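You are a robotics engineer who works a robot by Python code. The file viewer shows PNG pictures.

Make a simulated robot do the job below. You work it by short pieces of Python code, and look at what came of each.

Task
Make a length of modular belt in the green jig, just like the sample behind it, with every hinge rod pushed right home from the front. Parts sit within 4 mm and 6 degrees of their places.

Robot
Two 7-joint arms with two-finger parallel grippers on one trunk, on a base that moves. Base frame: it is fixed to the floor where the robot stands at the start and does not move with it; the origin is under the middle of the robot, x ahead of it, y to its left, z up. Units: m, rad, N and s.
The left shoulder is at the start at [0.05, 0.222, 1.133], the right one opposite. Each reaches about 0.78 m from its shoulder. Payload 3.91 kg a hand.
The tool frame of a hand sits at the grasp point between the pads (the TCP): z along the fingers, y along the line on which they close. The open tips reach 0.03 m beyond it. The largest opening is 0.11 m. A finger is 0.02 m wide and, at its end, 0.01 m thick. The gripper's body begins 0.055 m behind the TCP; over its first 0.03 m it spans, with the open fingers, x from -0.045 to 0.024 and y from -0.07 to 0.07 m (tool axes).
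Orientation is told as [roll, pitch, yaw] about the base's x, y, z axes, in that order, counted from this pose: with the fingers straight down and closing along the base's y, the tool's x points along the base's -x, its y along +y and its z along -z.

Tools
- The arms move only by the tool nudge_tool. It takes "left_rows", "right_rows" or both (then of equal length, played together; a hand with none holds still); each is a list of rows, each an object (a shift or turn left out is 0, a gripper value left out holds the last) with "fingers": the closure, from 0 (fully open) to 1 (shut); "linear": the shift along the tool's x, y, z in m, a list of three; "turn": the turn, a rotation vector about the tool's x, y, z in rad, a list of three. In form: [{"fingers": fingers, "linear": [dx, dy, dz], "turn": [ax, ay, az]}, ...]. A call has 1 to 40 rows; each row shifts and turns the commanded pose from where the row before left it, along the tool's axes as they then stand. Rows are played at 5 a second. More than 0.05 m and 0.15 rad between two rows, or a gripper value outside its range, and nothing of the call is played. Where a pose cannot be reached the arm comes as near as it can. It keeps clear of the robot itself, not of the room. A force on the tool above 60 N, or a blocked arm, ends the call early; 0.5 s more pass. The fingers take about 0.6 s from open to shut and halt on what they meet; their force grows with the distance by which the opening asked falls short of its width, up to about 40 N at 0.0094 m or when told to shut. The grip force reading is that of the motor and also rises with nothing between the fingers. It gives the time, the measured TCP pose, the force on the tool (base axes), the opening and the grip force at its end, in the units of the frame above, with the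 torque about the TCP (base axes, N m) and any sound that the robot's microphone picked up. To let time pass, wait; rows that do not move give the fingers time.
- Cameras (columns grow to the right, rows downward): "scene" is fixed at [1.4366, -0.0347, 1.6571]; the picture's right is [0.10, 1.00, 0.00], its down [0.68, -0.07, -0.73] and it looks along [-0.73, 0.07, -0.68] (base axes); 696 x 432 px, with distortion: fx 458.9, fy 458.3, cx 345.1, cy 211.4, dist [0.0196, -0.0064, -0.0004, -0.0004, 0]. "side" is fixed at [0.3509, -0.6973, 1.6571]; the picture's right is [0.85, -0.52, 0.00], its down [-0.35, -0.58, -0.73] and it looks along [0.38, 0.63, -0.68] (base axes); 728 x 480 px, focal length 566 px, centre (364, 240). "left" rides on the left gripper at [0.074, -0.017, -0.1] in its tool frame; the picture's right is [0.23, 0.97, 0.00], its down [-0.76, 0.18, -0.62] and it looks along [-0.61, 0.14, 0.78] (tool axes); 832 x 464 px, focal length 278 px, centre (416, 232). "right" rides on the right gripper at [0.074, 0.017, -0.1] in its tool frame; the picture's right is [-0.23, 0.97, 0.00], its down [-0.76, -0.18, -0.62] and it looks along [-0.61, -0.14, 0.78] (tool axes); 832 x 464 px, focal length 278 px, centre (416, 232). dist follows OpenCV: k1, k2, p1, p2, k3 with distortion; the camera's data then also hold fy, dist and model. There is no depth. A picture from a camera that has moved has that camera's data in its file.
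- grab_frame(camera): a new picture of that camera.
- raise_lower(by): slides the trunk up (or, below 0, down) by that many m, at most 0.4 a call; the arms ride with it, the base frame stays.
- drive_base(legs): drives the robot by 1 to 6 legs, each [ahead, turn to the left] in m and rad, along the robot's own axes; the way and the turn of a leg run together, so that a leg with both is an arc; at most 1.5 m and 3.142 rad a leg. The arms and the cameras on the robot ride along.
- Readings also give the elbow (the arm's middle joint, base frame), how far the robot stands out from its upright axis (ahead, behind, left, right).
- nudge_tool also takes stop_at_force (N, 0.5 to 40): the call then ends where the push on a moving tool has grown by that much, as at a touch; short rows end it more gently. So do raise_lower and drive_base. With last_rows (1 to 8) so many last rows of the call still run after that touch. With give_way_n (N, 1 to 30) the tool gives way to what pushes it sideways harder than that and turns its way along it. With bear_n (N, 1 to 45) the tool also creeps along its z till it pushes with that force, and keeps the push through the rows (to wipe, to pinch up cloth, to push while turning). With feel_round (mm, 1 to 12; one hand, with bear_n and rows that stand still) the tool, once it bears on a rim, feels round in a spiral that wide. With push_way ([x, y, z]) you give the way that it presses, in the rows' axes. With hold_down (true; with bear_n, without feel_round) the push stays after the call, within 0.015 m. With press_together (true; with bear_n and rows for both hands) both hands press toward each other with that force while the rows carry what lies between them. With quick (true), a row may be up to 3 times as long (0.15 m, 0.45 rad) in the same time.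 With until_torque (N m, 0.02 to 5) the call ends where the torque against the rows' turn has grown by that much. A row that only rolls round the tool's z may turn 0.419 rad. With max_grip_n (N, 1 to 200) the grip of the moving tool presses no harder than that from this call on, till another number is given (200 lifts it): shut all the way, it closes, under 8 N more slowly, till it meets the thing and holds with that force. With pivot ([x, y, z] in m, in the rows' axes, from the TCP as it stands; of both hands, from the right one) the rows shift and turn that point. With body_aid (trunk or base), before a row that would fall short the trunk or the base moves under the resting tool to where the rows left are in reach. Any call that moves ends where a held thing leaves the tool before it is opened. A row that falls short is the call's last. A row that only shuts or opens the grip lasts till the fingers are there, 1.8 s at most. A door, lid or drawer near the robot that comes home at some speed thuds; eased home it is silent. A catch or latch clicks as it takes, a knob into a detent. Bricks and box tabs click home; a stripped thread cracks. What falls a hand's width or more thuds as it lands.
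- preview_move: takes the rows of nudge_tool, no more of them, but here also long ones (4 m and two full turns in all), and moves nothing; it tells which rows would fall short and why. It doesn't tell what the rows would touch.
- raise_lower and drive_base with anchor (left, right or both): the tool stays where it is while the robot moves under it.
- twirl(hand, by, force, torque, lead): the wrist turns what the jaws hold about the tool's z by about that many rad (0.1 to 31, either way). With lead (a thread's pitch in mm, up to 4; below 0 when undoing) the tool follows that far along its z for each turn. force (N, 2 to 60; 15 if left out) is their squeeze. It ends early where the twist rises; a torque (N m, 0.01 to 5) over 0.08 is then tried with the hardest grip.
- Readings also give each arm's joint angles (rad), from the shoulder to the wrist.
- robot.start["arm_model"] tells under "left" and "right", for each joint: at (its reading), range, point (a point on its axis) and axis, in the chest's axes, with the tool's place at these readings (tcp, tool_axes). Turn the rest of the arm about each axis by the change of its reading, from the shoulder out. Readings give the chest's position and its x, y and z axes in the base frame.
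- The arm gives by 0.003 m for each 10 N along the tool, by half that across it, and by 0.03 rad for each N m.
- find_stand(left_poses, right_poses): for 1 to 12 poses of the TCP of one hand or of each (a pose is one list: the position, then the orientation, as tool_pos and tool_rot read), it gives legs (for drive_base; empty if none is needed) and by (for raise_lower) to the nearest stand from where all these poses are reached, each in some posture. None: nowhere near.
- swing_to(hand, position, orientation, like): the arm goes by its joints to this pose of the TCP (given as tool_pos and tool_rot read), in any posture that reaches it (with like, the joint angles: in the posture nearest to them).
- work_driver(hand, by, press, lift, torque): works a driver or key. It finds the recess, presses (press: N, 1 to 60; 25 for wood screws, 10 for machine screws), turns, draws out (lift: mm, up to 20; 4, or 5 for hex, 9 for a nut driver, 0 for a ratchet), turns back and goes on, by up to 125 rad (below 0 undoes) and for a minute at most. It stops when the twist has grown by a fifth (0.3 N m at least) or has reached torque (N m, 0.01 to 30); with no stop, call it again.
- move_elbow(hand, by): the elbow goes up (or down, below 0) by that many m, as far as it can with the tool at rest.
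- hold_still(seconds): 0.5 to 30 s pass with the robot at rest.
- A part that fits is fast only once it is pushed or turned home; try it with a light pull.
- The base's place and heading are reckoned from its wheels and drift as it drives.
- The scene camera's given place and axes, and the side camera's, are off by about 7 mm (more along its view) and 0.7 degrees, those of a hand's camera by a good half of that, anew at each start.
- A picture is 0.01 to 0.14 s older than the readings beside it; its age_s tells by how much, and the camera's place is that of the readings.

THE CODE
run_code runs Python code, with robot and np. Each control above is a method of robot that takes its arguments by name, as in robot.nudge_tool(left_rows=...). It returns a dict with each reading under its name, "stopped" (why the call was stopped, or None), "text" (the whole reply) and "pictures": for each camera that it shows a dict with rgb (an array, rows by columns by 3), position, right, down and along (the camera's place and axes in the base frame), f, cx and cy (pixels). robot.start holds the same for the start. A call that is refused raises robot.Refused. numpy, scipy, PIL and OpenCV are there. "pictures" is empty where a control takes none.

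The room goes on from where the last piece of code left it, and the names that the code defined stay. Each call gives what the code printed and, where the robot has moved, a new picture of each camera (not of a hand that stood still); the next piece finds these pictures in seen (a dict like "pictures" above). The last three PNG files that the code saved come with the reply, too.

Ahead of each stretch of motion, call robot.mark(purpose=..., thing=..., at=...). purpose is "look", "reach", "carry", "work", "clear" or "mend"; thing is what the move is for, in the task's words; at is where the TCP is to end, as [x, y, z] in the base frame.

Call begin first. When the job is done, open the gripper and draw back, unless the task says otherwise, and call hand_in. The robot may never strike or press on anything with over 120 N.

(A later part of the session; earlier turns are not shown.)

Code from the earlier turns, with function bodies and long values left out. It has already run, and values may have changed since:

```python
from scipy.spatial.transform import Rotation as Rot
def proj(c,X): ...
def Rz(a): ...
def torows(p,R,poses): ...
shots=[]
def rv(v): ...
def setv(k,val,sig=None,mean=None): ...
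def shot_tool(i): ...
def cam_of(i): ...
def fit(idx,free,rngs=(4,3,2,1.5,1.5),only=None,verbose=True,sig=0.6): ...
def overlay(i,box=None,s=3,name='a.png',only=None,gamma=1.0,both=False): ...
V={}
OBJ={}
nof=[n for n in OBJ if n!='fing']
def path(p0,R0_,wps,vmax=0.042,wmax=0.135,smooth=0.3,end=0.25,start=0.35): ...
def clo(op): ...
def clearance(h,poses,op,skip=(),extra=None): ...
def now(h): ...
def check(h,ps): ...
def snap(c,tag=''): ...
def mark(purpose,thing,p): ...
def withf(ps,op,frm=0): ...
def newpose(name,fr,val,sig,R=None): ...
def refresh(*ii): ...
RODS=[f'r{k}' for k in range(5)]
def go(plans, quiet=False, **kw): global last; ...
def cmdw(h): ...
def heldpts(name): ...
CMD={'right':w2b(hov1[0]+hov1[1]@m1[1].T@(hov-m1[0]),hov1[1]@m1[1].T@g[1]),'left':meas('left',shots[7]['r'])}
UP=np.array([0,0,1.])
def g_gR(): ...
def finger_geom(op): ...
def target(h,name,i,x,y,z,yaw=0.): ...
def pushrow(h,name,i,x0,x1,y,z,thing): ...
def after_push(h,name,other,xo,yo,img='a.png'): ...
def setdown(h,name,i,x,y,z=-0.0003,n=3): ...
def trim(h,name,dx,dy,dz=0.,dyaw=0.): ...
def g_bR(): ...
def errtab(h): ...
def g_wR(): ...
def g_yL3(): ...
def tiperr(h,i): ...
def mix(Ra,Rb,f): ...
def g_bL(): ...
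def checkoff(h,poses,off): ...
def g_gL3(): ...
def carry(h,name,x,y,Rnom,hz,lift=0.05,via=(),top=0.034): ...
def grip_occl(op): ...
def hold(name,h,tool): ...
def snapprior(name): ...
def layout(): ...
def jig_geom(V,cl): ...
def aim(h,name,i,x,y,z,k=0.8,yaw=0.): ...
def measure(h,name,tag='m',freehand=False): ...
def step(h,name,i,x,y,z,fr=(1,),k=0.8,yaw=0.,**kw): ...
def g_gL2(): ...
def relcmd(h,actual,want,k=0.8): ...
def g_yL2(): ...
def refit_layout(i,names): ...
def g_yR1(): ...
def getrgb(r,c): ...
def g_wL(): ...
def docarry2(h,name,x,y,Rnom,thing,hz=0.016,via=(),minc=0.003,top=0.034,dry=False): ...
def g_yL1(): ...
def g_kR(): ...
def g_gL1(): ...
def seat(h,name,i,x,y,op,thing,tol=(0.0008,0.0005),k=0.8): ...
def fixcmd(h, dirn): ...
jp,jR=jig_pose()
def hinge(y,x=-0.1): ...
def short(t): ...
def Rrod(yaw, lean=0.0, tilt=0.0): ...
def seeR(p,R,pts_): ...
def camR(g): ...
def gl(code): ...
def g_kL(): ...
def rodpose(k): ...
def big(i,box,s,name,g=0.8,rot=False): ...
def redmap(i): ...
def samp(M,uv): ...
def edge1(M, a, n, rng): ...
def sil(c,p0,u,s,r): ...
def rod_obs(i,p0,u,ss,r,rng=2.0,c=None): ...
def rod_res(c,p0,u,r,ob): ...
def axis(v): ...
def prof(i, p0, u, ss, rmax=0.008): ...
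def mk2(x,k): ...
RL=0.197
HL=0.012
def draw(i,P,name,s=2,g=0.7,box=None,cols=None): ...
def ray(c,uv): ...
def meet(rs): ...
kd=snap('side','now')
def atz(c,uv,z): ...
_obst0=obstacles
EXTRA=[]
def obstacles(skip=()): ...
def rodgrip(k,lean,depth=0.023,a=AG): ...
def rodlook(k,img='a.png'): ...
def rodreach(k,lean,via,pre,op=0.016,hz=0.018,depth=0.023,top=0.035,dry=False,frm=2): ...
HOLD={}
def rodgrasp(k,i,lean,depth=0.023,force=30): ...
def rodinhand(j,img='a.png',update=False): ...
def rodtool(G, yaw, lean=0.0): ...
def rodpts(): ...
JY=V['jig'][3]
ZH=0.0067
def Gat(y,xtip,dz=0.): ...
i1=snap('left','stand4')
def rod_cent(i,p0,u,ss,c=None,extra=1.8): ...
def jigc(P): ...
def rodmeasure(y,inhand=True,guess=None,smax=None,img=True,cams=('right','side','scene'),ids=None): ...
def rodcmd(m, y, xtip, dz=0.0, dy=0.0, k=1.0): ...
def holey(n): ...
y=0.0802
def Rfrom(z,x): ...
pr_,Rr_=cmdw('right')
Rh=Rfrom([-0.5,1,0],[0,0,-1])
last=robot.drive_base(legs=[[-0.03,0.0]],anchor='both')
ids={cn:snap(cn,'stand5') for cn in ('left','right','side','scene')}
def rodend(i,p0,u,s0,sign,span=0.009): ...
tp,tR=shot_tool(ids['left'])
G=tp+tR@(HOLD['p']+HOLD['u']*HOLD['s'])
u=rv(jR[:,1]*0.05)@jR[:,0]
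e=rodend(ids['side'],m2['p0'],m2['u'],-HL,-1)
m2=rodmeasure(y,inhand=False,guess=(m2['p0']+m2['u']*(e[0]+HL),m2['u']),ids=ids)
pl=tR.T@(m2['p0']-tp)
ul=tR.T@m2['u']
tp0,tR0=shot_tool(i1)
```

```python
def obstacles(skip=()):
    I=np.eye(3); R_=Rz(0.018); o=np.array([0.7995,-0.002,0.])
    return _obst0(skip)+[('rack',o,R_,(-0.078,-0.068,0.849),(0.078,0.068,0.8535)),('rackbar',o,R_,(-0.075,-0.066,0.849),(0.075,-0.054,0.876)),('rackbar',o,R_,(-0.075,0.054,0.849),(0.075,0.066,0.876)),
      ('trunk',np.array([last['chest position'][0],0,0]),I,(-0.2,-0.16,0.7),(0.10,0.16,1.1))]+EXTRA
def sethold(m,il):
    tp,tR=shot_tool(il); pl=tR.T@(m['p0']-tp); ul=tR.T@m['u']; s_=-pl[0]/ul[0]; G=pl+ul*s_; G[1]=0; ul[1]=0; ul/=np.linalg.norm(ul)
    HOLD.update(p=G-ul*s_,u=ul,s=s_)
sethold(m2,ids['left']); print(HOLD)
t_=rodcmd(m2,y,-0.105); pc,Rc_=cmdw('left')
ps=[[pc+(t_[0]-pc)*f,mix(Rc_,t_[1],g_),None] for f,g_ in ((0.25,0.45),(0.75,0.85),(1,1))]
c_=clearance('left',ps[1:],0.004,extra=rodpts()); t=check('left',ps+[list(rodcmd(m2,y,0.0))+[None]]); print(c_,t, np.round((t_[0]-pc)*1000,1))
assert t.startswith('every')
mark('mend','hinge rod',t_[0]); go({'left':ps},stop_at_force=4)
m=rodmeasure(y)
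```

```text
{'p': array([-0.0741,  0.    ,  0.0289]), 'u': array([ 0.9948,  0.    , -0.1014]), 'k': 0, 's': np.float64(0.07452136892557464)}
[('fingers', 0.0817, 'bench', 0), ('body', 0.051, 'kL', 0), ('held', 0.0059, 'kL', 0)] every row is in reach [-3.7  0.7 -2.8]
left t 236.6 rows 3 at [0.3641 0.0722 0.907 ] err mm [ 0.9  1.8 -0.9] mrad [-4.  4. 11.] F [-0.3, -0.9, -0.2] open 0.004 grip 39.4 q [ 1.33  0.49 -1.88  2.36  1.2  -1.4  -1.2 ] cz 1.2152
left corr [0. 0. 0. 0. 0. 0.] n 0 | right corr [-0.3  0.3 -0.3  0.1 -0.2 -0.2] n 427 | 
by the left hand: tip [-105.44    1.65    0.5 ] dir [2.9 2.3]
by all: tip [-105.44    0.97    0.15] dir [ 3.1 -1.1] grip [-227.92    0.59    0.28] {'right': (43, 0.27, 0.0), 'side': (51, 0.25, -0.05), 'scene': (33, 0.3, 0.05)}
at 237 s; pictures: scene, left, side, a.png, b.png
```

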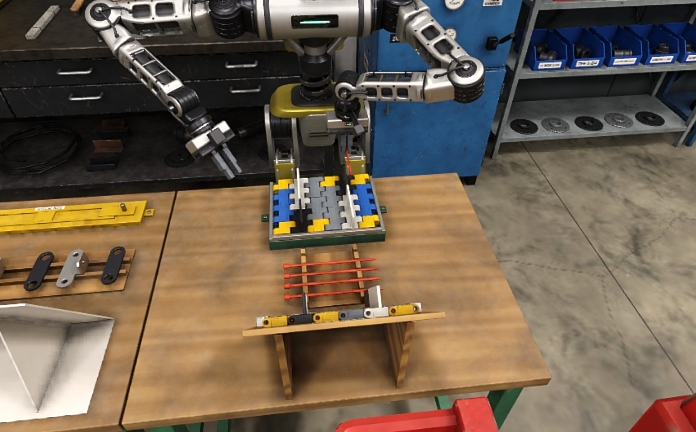

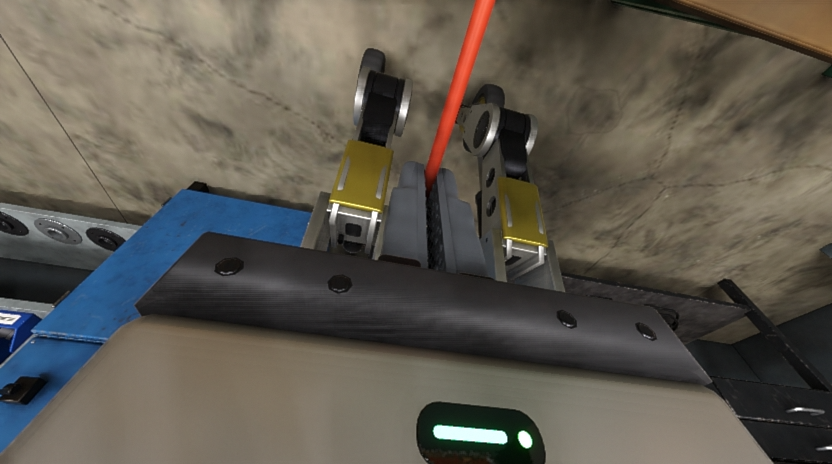

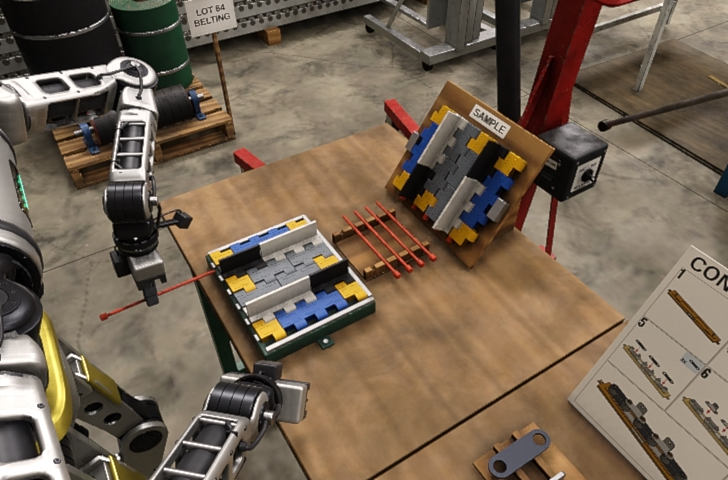

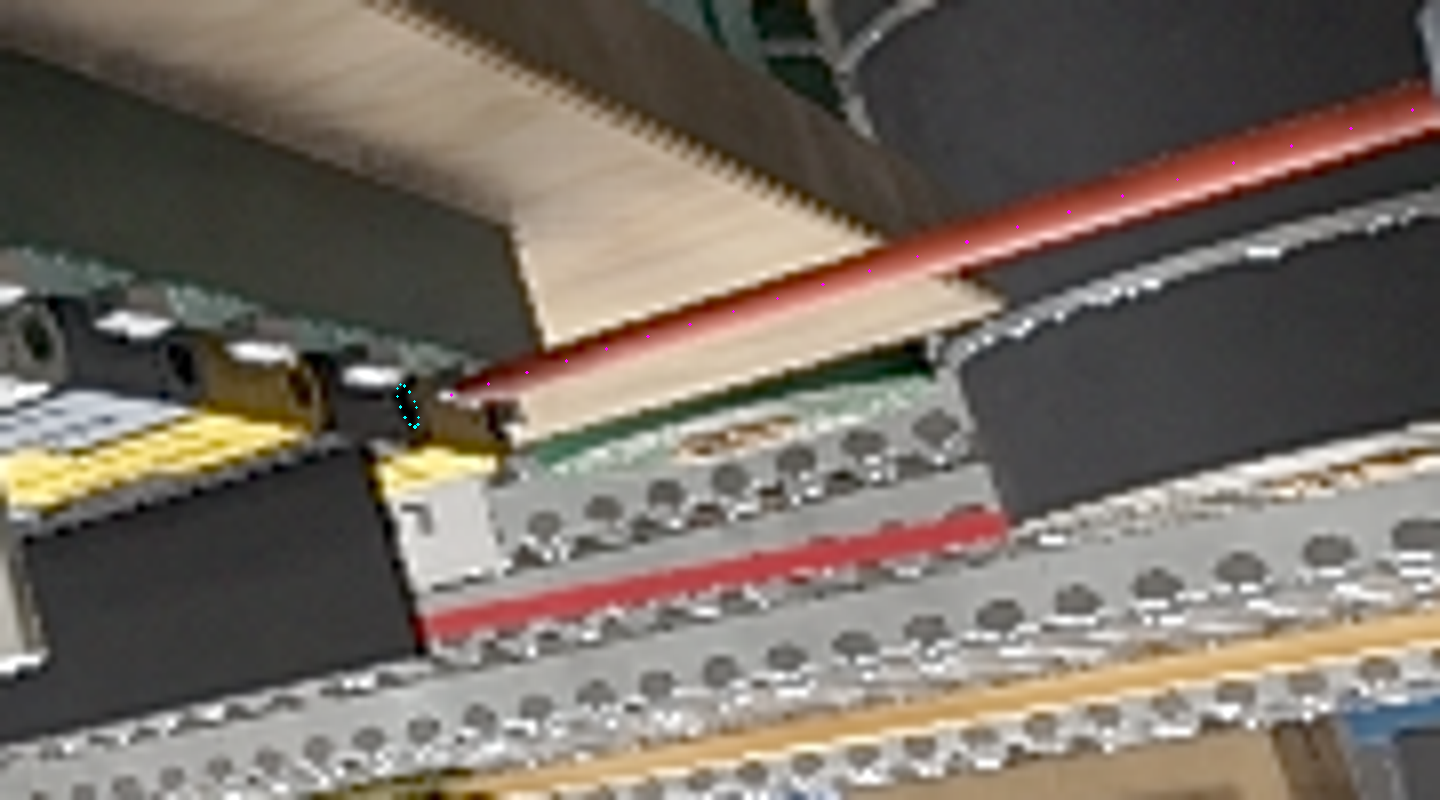

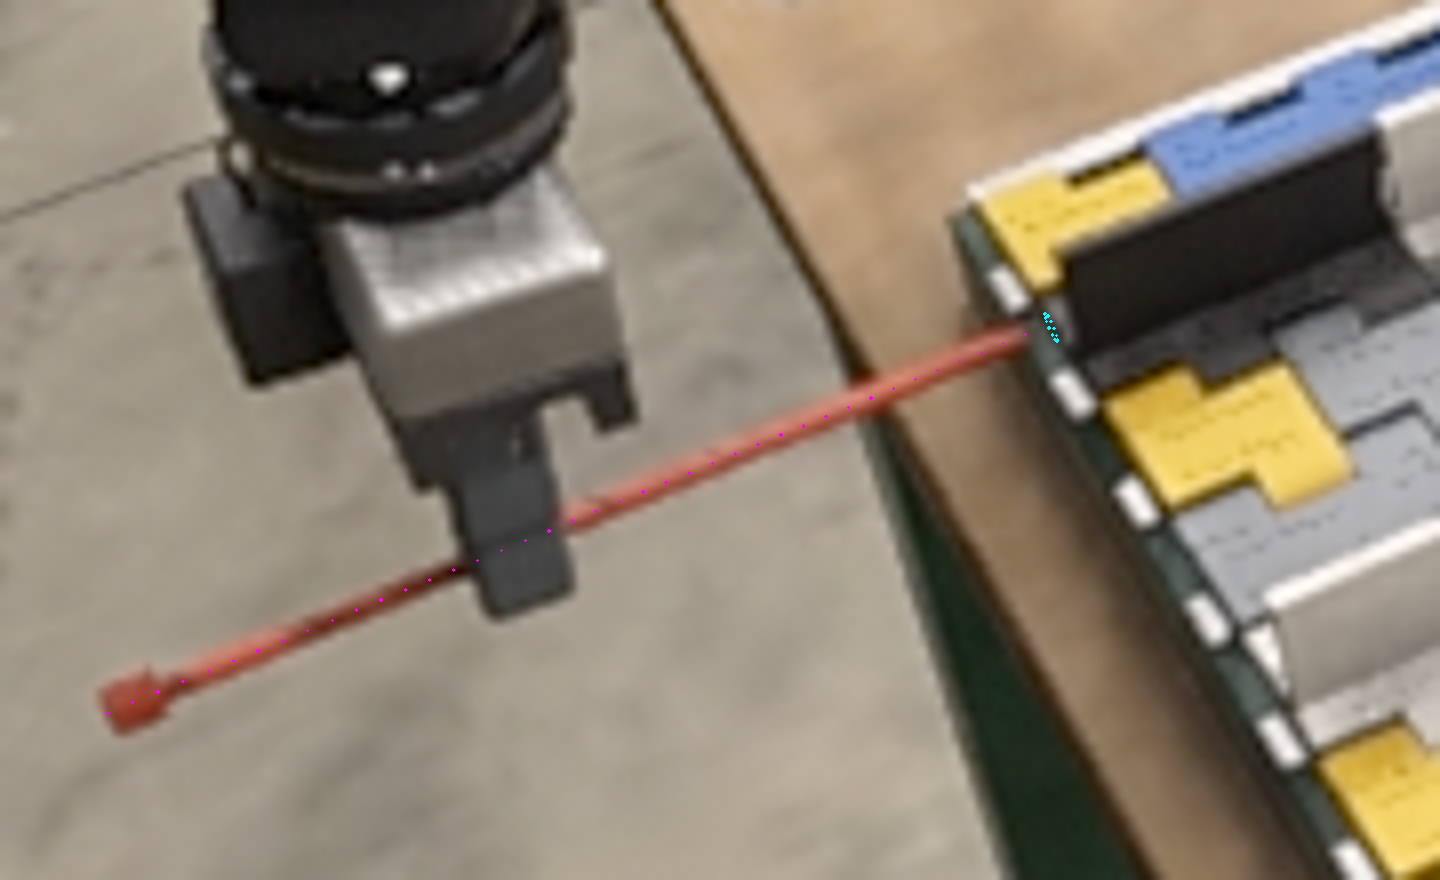

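```python
def feed(m,y,xs,stop=5,k=1.,**kw):
    ps=[list(rodcmd(m,y,xt,k=k))+[None] for xt in xs]
    mark('work','hinge rod',ps[-1][0]); go({'left':ps},stop_at_force=stop,**kw)
    if last['stopped']: fixcmd('left',jR[:,0])
    print([l for l in last['text'].split('\n') if 'sound' in l or 'heard' in l or 'leant' in l or 'click' in l], last['left_ft_torque'])
feed(m,y,(-0.103,-0.098,-0.085,-0.07,-0.055))
m=rodmeasure(y,smax=RL-0.055)
```

```text
left t 239.1 rows 5 at [0.4148 0.0721 0.9067] err mm [ 1.2  1.5 -1. ] mrad [-5.  5.  4.] F [-0.8, 0.0, -1.9] open 0.004 grip 39.3 q [ 1.37  0.52 -1.84  2.22  1.3  -1.36 -1.4 ] cz 1.2152
[] [0.0, 0.01, 0.0]
left corr [-0.5 -0.4  0.8  0.3 -0.2  0.1] n 219 | right corr [-0.   0.1  0.4 -0.1 -0.5 -0.1] n 426 | 
by the left hand: tip [-53.58  -0.53  -0.76] dir [-6.   1.8]
by all: tip [-53.58  -0.15  -0.82] dir [-4.9 -1. ] grip [-176.06    0.45   -0.7 ] {'right': (34, -0.21, 0.02), 'side': (32, -0.2, 0.01), 'scene': (17, -0.11, -0.0)}
at 239 s; pictures: scene, left, side, a.png, b.png
```

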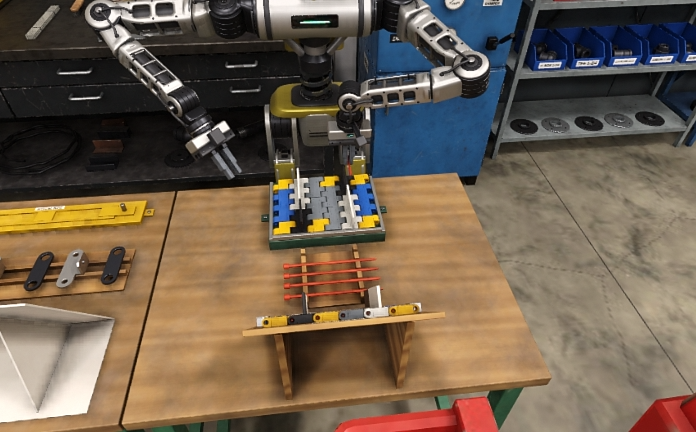

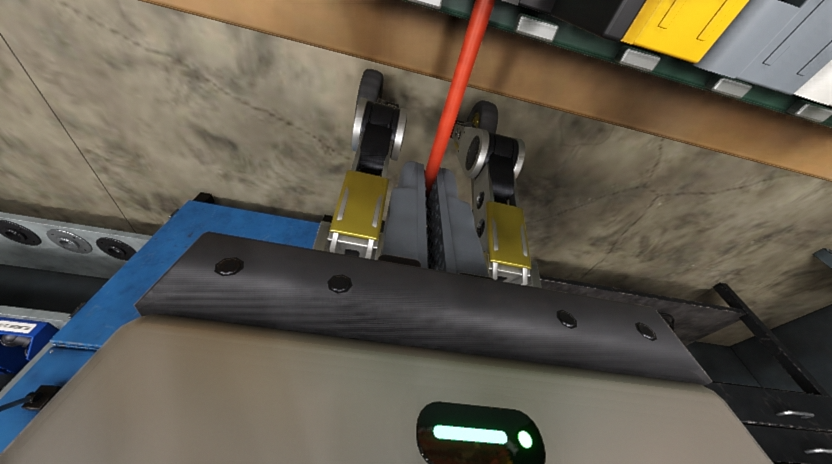

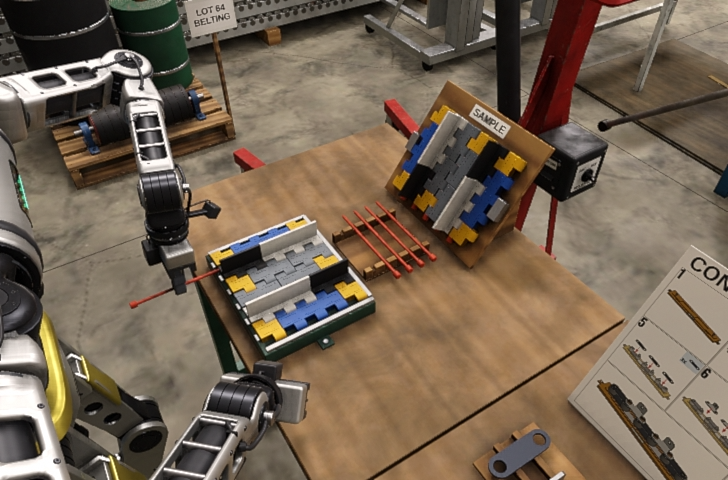

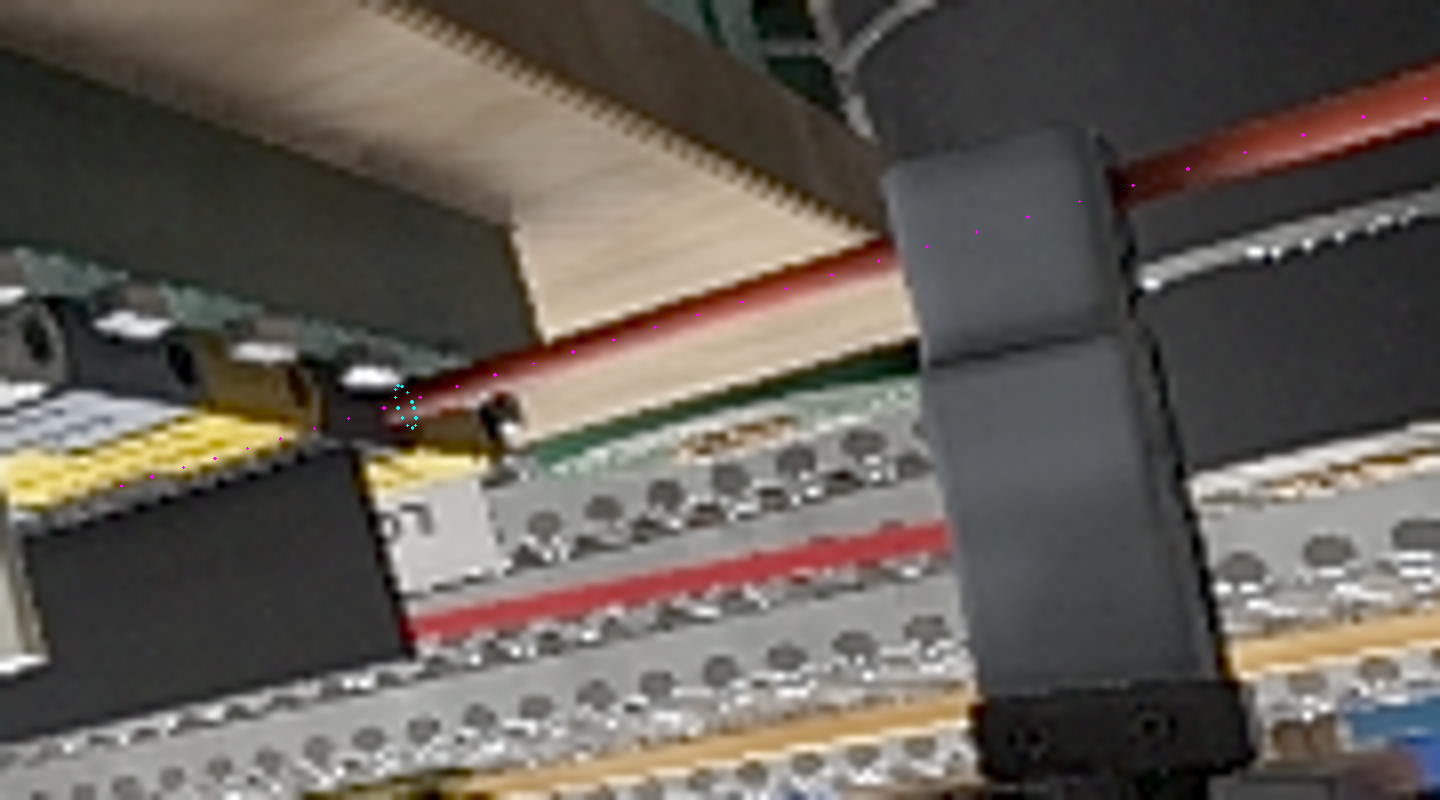

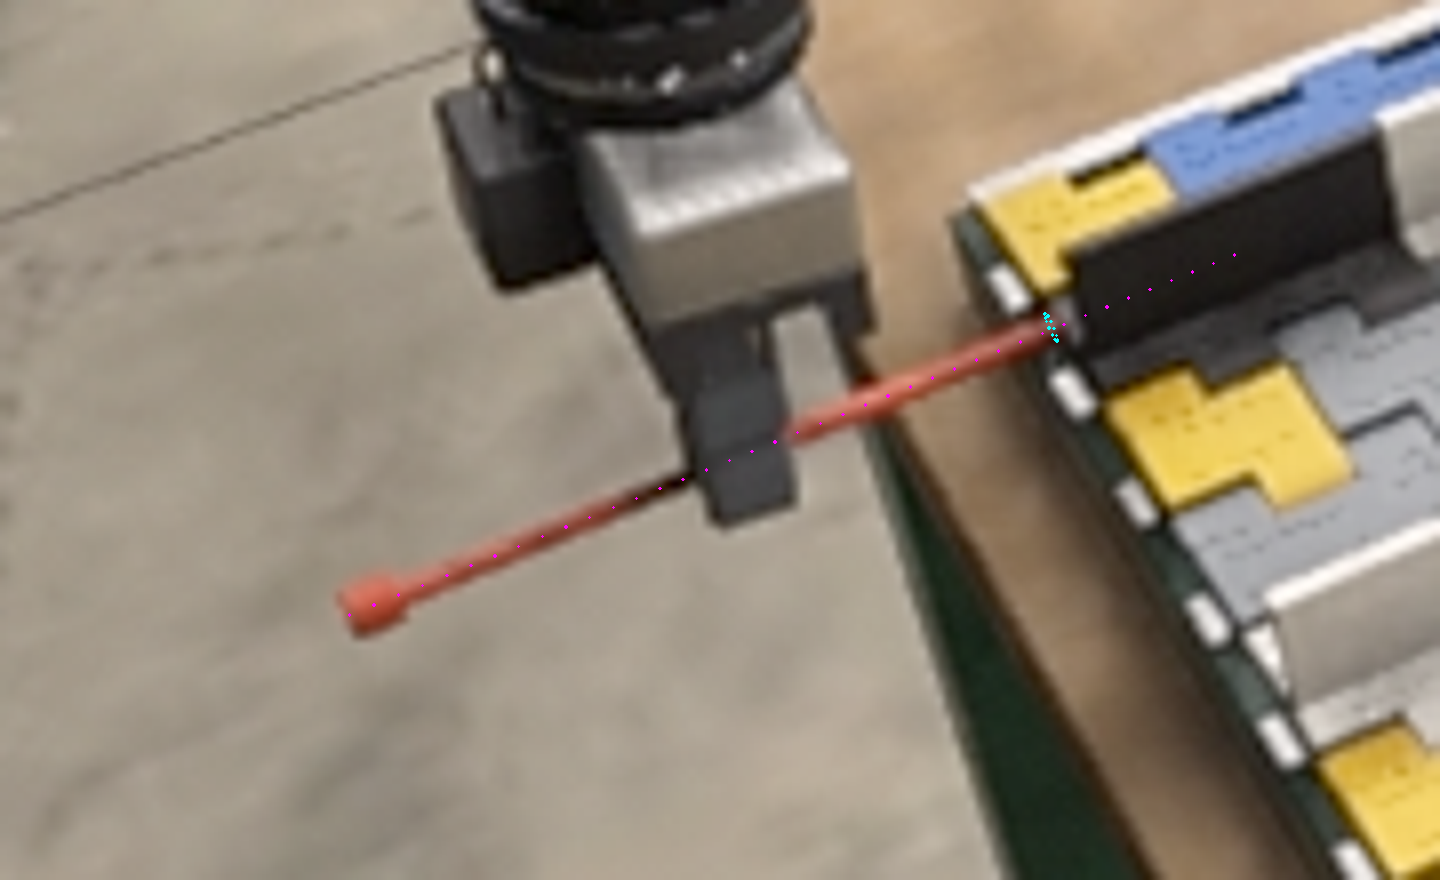

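```python
feed(m,y,(-0.04,-0.02,-0.005,0.003),k=0.8)
m=rodmeasure(y,smax=RL-0.11)
il=m['ids']['left']; refit_layout(il,['yL2','kL','yL1','gL1']); overlay(il,(150,0,832,280),2,'c.png',gamma=0.7)
```

```text
left t 241.8 rows 4 at [0.4713 0.0744 0.9065] err mm [ 0.8  2.8 -1.5] mrad [-7.  7.  7.] F [0.4, -0.5, -0.7] open 0.004 grip 39.6 q [ 1.39  0.53 -1.8   2.04  1.38 -1.35 -1.59] cz 1.2152
[] [-0.02, -0.01, -0.01]
left corr [ 4.4  0.8 -1.3  0.1 -0.4 -0.1] n 795 | right corr [-0.1  0.2  0.6 -0.2 -0.3 -0. ] n 412 | 
by the left hand: tip [ 2.6   0.94 -0.27] dir [-1.7 -0.7]
by all: tip [ 2.6   1.05 -1.02] dir [-2.  -2.6] grip [-119.88    1.3    -0.7 ] {'right': (18, 0.37, 0.01), 'side': (16, 0.08, -0.02)}
yL1 [-78.77  20.09  -0.27]; yL2 [-79.91 100.65  17.95]; yL3 [ 80.71 100.26   2.06]; yR1 [ -79.74 -100.68    1.67]; yR2 [ 80.79 -99.69   2.29]; yR3 [ 80.39 -19.83  -3.28]; gL1 [-59.61 -20.01   3.01]; gL2 [-19.11  20.01  -5.63]; gL3 [60.56 20.14 -0.76]; gR [ 20.71 -19.86  -4.01]; bL [ 0.74 99.92  1.08]; bR [   0.31 -100.69    1.51]; wL [-39.39 -60.47  -1.83]; wR [40.28 60.43  4.52]; kL [-59.22  60.65  -1.86]; kR [ 60.81 -59.38  -6.68];
at 242 s; pictures: scene, left, side, a.png, b.png, c.png
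```

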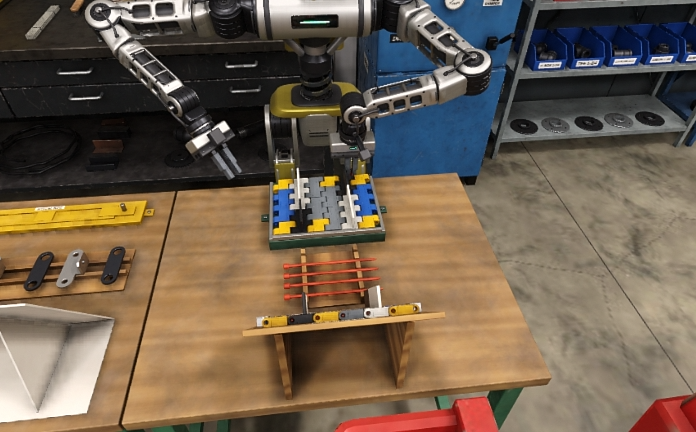

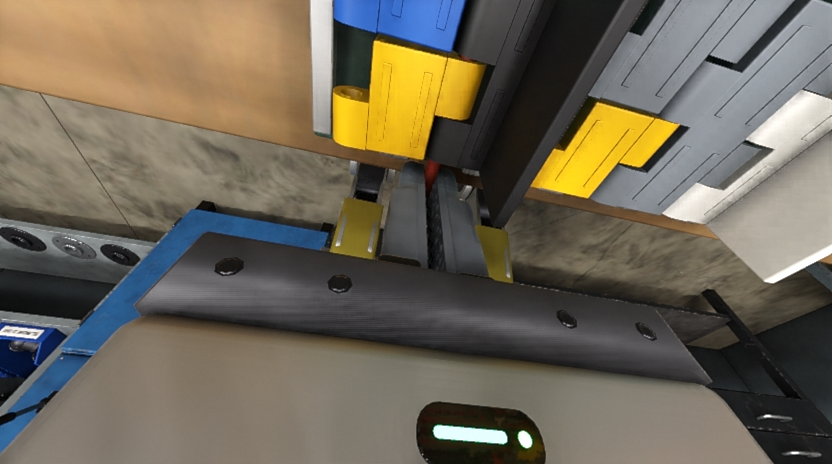

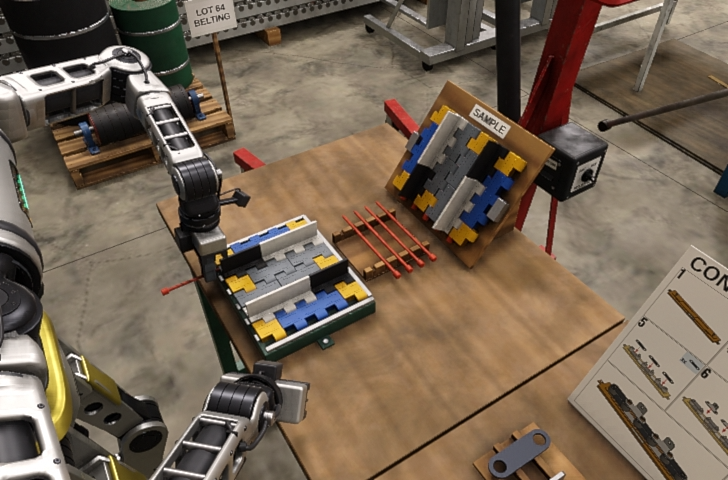

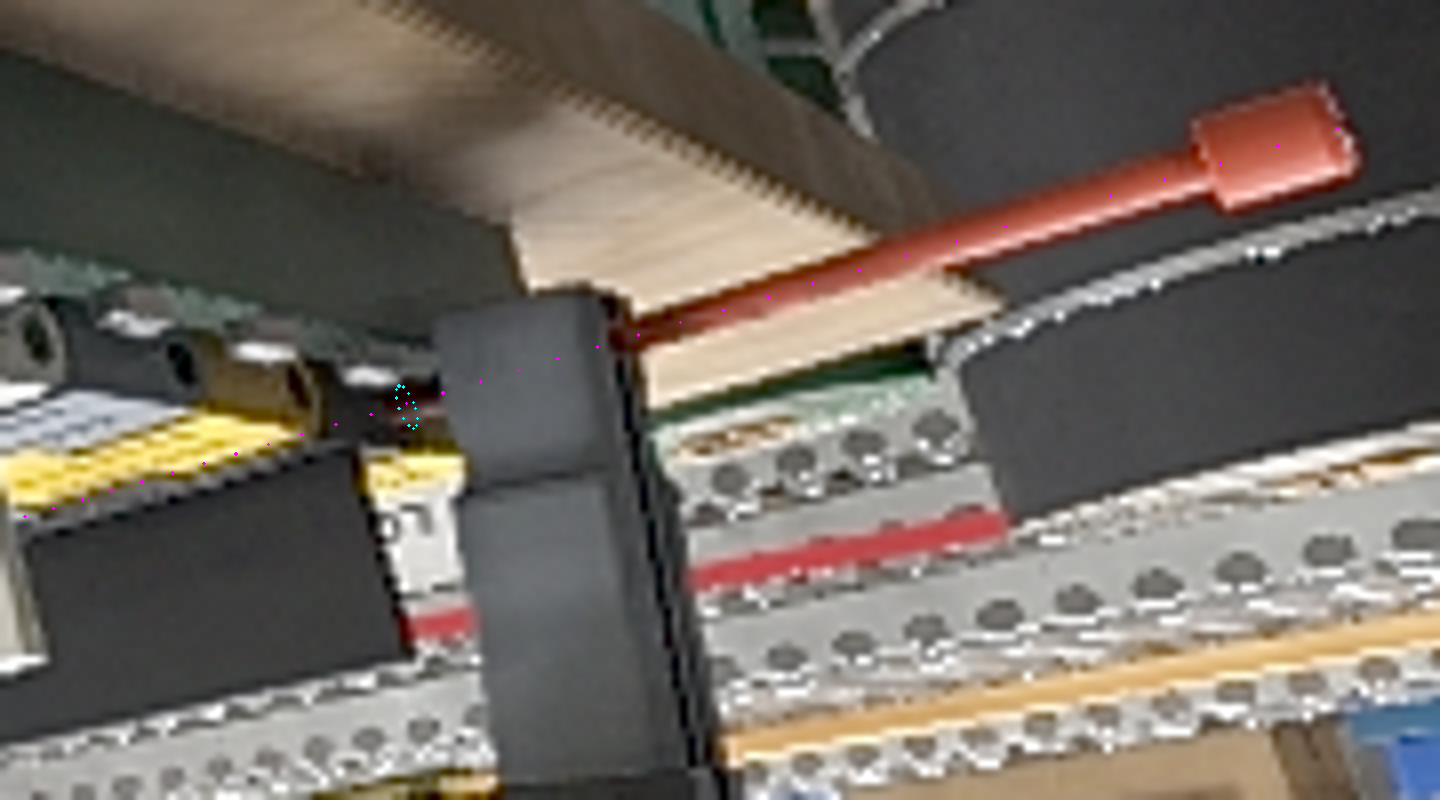

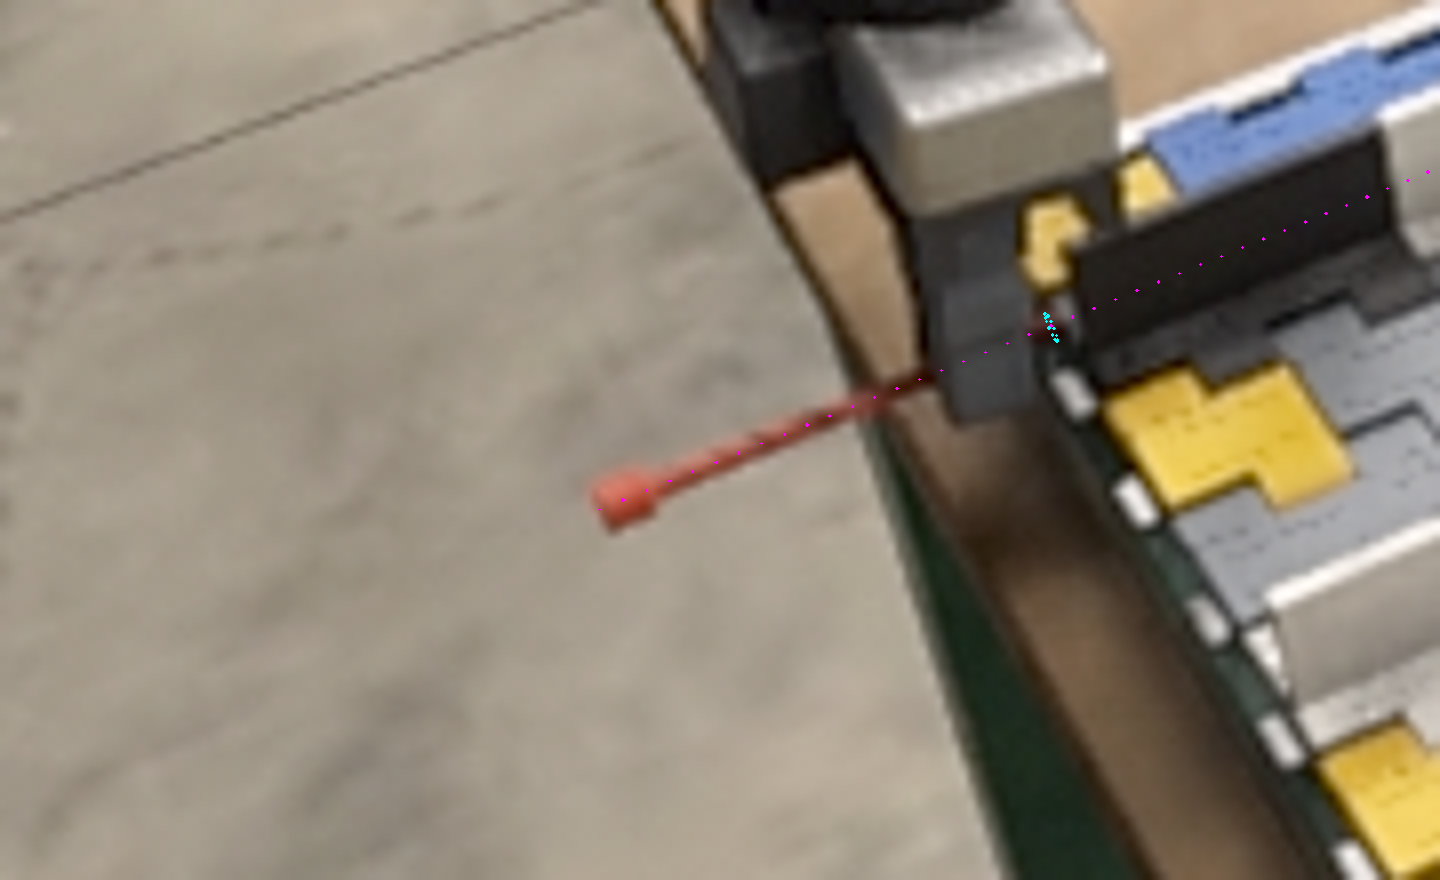

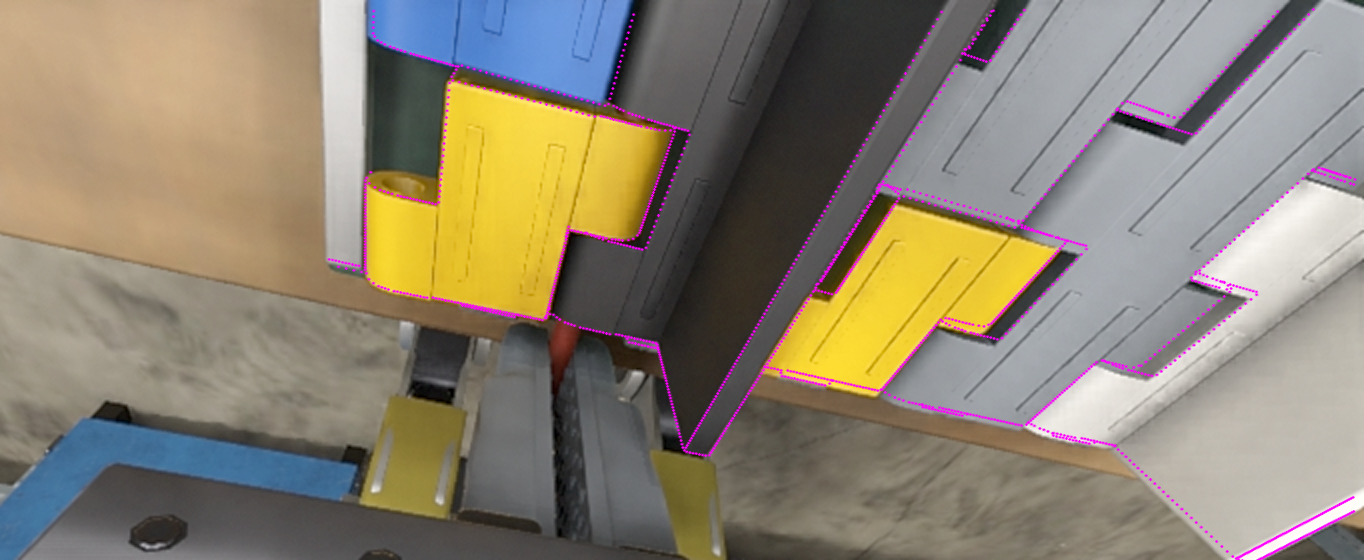

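```python
MODS=[n for n,o in OBJ.items() if o.get('kind')=='mod']
NOM=dict(yL2=(-80,100),bL=(0,100),yL3=(80,100),kL=(-60,60),wR=(40,60),yL1=(-80,20),gL2=(-20,20),gL3=(60,20),gL1=(-60,-20),gR=(20,-20),yR3=(80,-20),wL=(-40,-60),kR=(60,-60),yR1=(-80,-100),bR=(0,-100),yR2=(80,-100))
def report():
    for n in NOM:
        v=V[OBJ[n]['key']]*1000; print(f"{n}({v[0]-NOM[n][0]:+.1f},{v[1]-NOM[n][1]:+.1f},{v[2]:+.0f})",end=' ')
    print()
def refit_all(ids,sig=0.0015,reset=True,names=None):
    ii=list(ids.values()); ks_=[newpose(n,'jig',V[OBJ[n]['key']].copy(),[sig,0.0006,0.01]) for n in (names or MODS)]; refresh(*ii)
    sk=[f's{ids[h]}' for h in ('left','right') if h in ids]
    if reset and 'left' in ids: V[f"s{ids['left']}"][:]=0
    fit(ii,sk+ks_,rngs=(5,4,3,2,1.5,1.2),only=nof); report(); print([np.round(V[k_]*1000,1) for k_ in sk])
import time; t0=time.time()
refit_all(m['ids']); print(time.time()-t0)
overlay(il,(150,0,832,280),2,'c.png',gamma=0.7); overlay(m['ids']['side'],(190,200,390,370),6,'b.png',gamma=0.8)
```

```text
n 2801 median |r| 0.25 px
yL2(+0.7,+0.5,+31) bL(+1.5,+0.7,+1) yL3(+0.7,+0.2,+2) kL(+1.6,+0.5,-0) wR(+0.7,+0.5,+0) yL1(+0.4,-0.1,-3) gL2(+0.5,-0.3,-8) gL3(+0.9,+0.3,+0) gL1(+1.1,-0.2,+3) gR(+1.1,+0.0,-4) yR3(+0.6,+0.2,-4) wL(+0.1,-0.4,+3) kR(+0.4,+0.6,-3) yR1(+0.1,-0.7,+2) bR(+0.1,-0.5,+4) yR2(+0.7,+0.4,+2) 
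[array([ 1.2,  0.2, -0.2,  0.9, -0.4, -0.5]), array([-0.1,  0.1,  0.4, -0.4, -0.1, -0.1])]
6.9314398765563965
at 242 s; pictures: c.png, b.png
```

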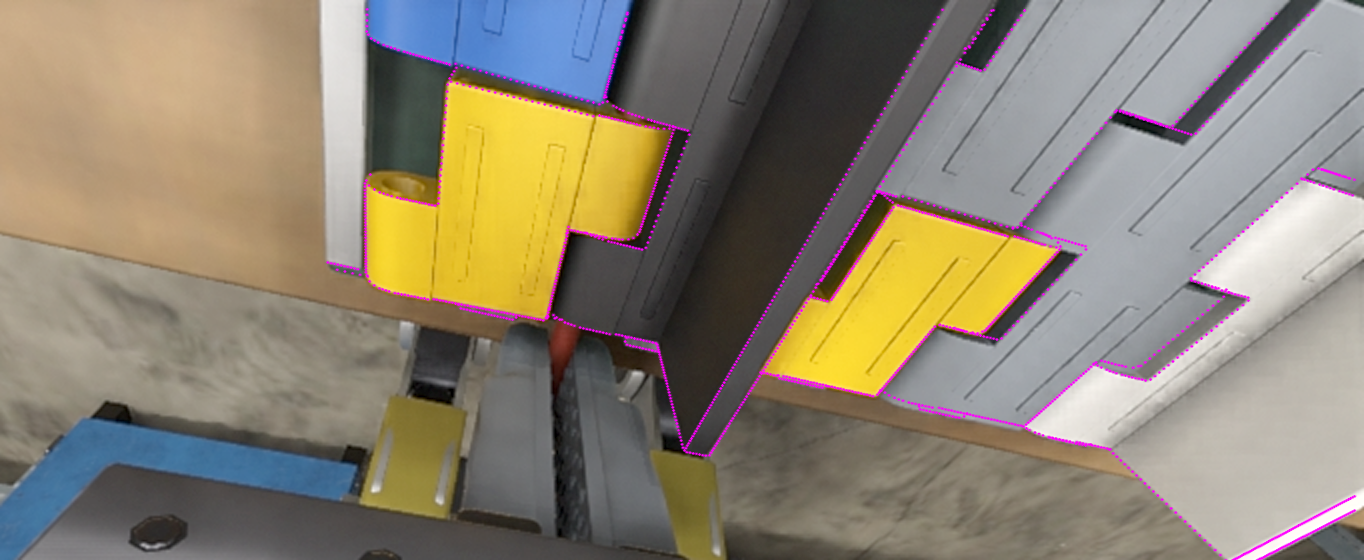

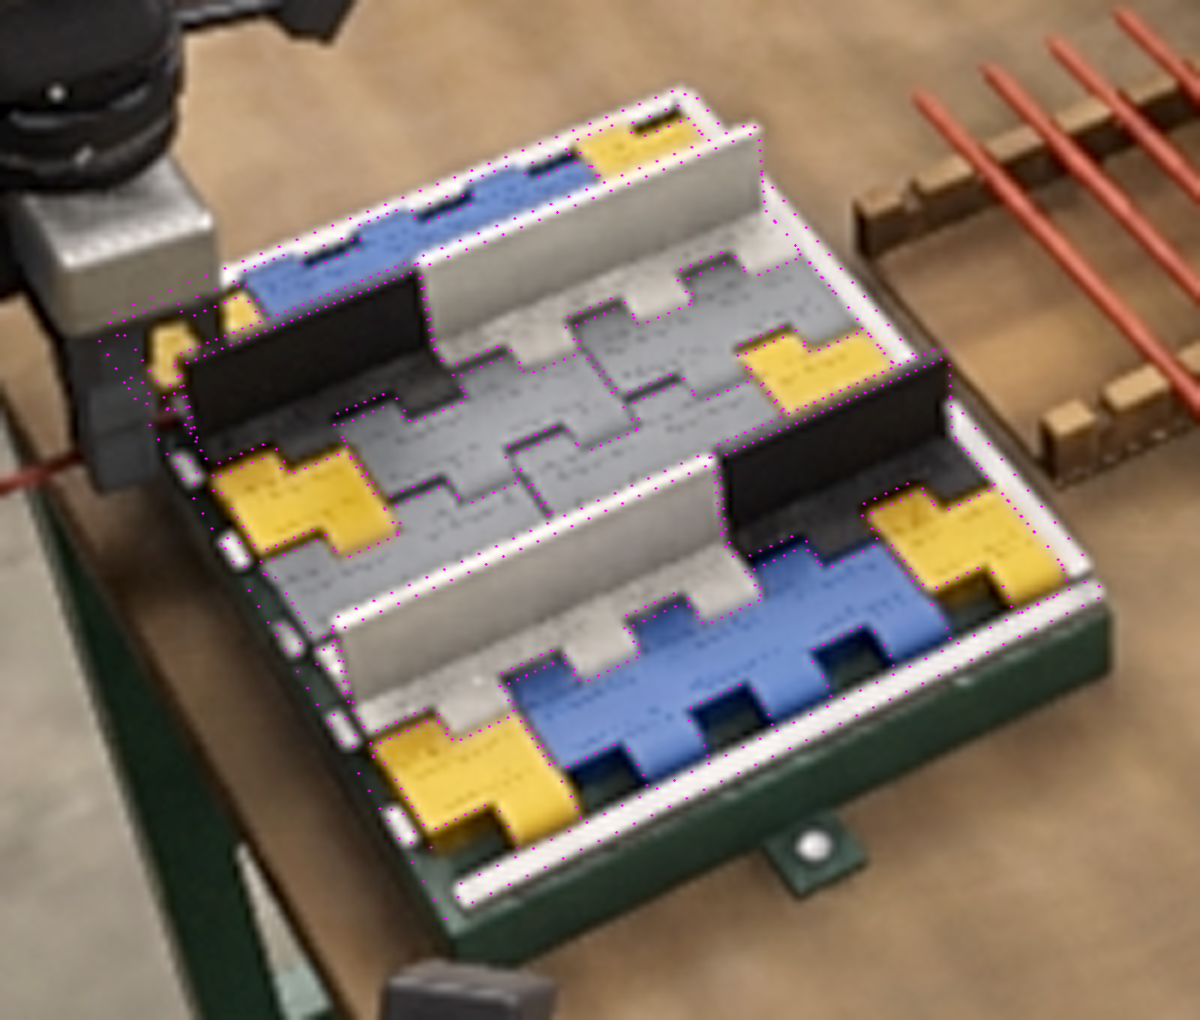

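```python
def pusher(y,xface,tilt=0.,depth=0.022,dz=0.):
    # tool pose with the fingers' front face at xface on the hinge line
    R=Rrod(JY,0,tilt); P=jp+jR@np.array([xface-0.0100/np.cos(tilt),y,ZH+dz]); return P-R[:,2]*depth,R
def behind(m,y,op=0.018,gap=0.006,tilt=0.,err=None):
    xh=jigc(m['p0']-m['u']*HL)[0]; pc,Rc_=cmdw('left'); tp,tR=shot_tool(m['ids']['left']); e=(tp+tR[:,2]*0.022-pc-Rc_[:,2]*0.022) if err is None else err
    e=np.array([0.,e[1],e[2]]); HOLD['e']=e; t_=pusher(y,xh-gap,tilt); t_=(t_[0]-e,t_[1]); print('head end at',round(xh*1000,1),'err',np.round(e*1000,1))
    ps=[[pc,Rc_,clo(op)]]+withf(path(pc,Rc_,[t_],smooth=0.2,end=0.35,start=0.3),op)+[[t_[0],t_[1],1.0]]
    t=check('left',ps); print(len(ps),t); assert t.startswith('every')
    mark('reach','hinge rod head',t_[0]); go({'left':ps}); return xh
xh=behind(m,y)
m3=rodmeasure(y,inhand=False,guess=(m['p0'],m['u']),smax=0.085)
print(rodend(m3['ids']['side'],m3['p0'],m3['u'],-HL,-1),rodend(m3['ids']['right'],m3['p0'],m3['u'],-HL,-1))
```

```text
head end at -206.4 err [ 0.   2.6 -1.8]
7 every row is in reach
left t 244.2 rows 7 at [0.3678 0.0704 0.9094] err mm [0.9 1.7 0.1] mrad [-1.  4.  9.] F [-0.4, -0.2, -0.1] open 0.0 grip 18.0 q [ 1.34  0.46 -1.9   2.4   1.11 -1.44 -1.1 ] cz 1.2122
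right corr [-0.1  0.2  0.1 -0.  -0.3 -0.2] n 423 | 
by all: tip [2.58 1.99 0.67] dir [ 3.9 14.1] grip [-144.4     1.41   -1.4 ] {'right': (27, 0.89, 0.06), 'side': (27, 0.31, -0.07), 'scene': (27, 0.11, 0.08)}
(-0.012158699361488497, 51.593825086798375) (-0.01180109029288924, 55.732668008069965)
at 244 s; pictures: scene, left, side, a.png, b.png
```

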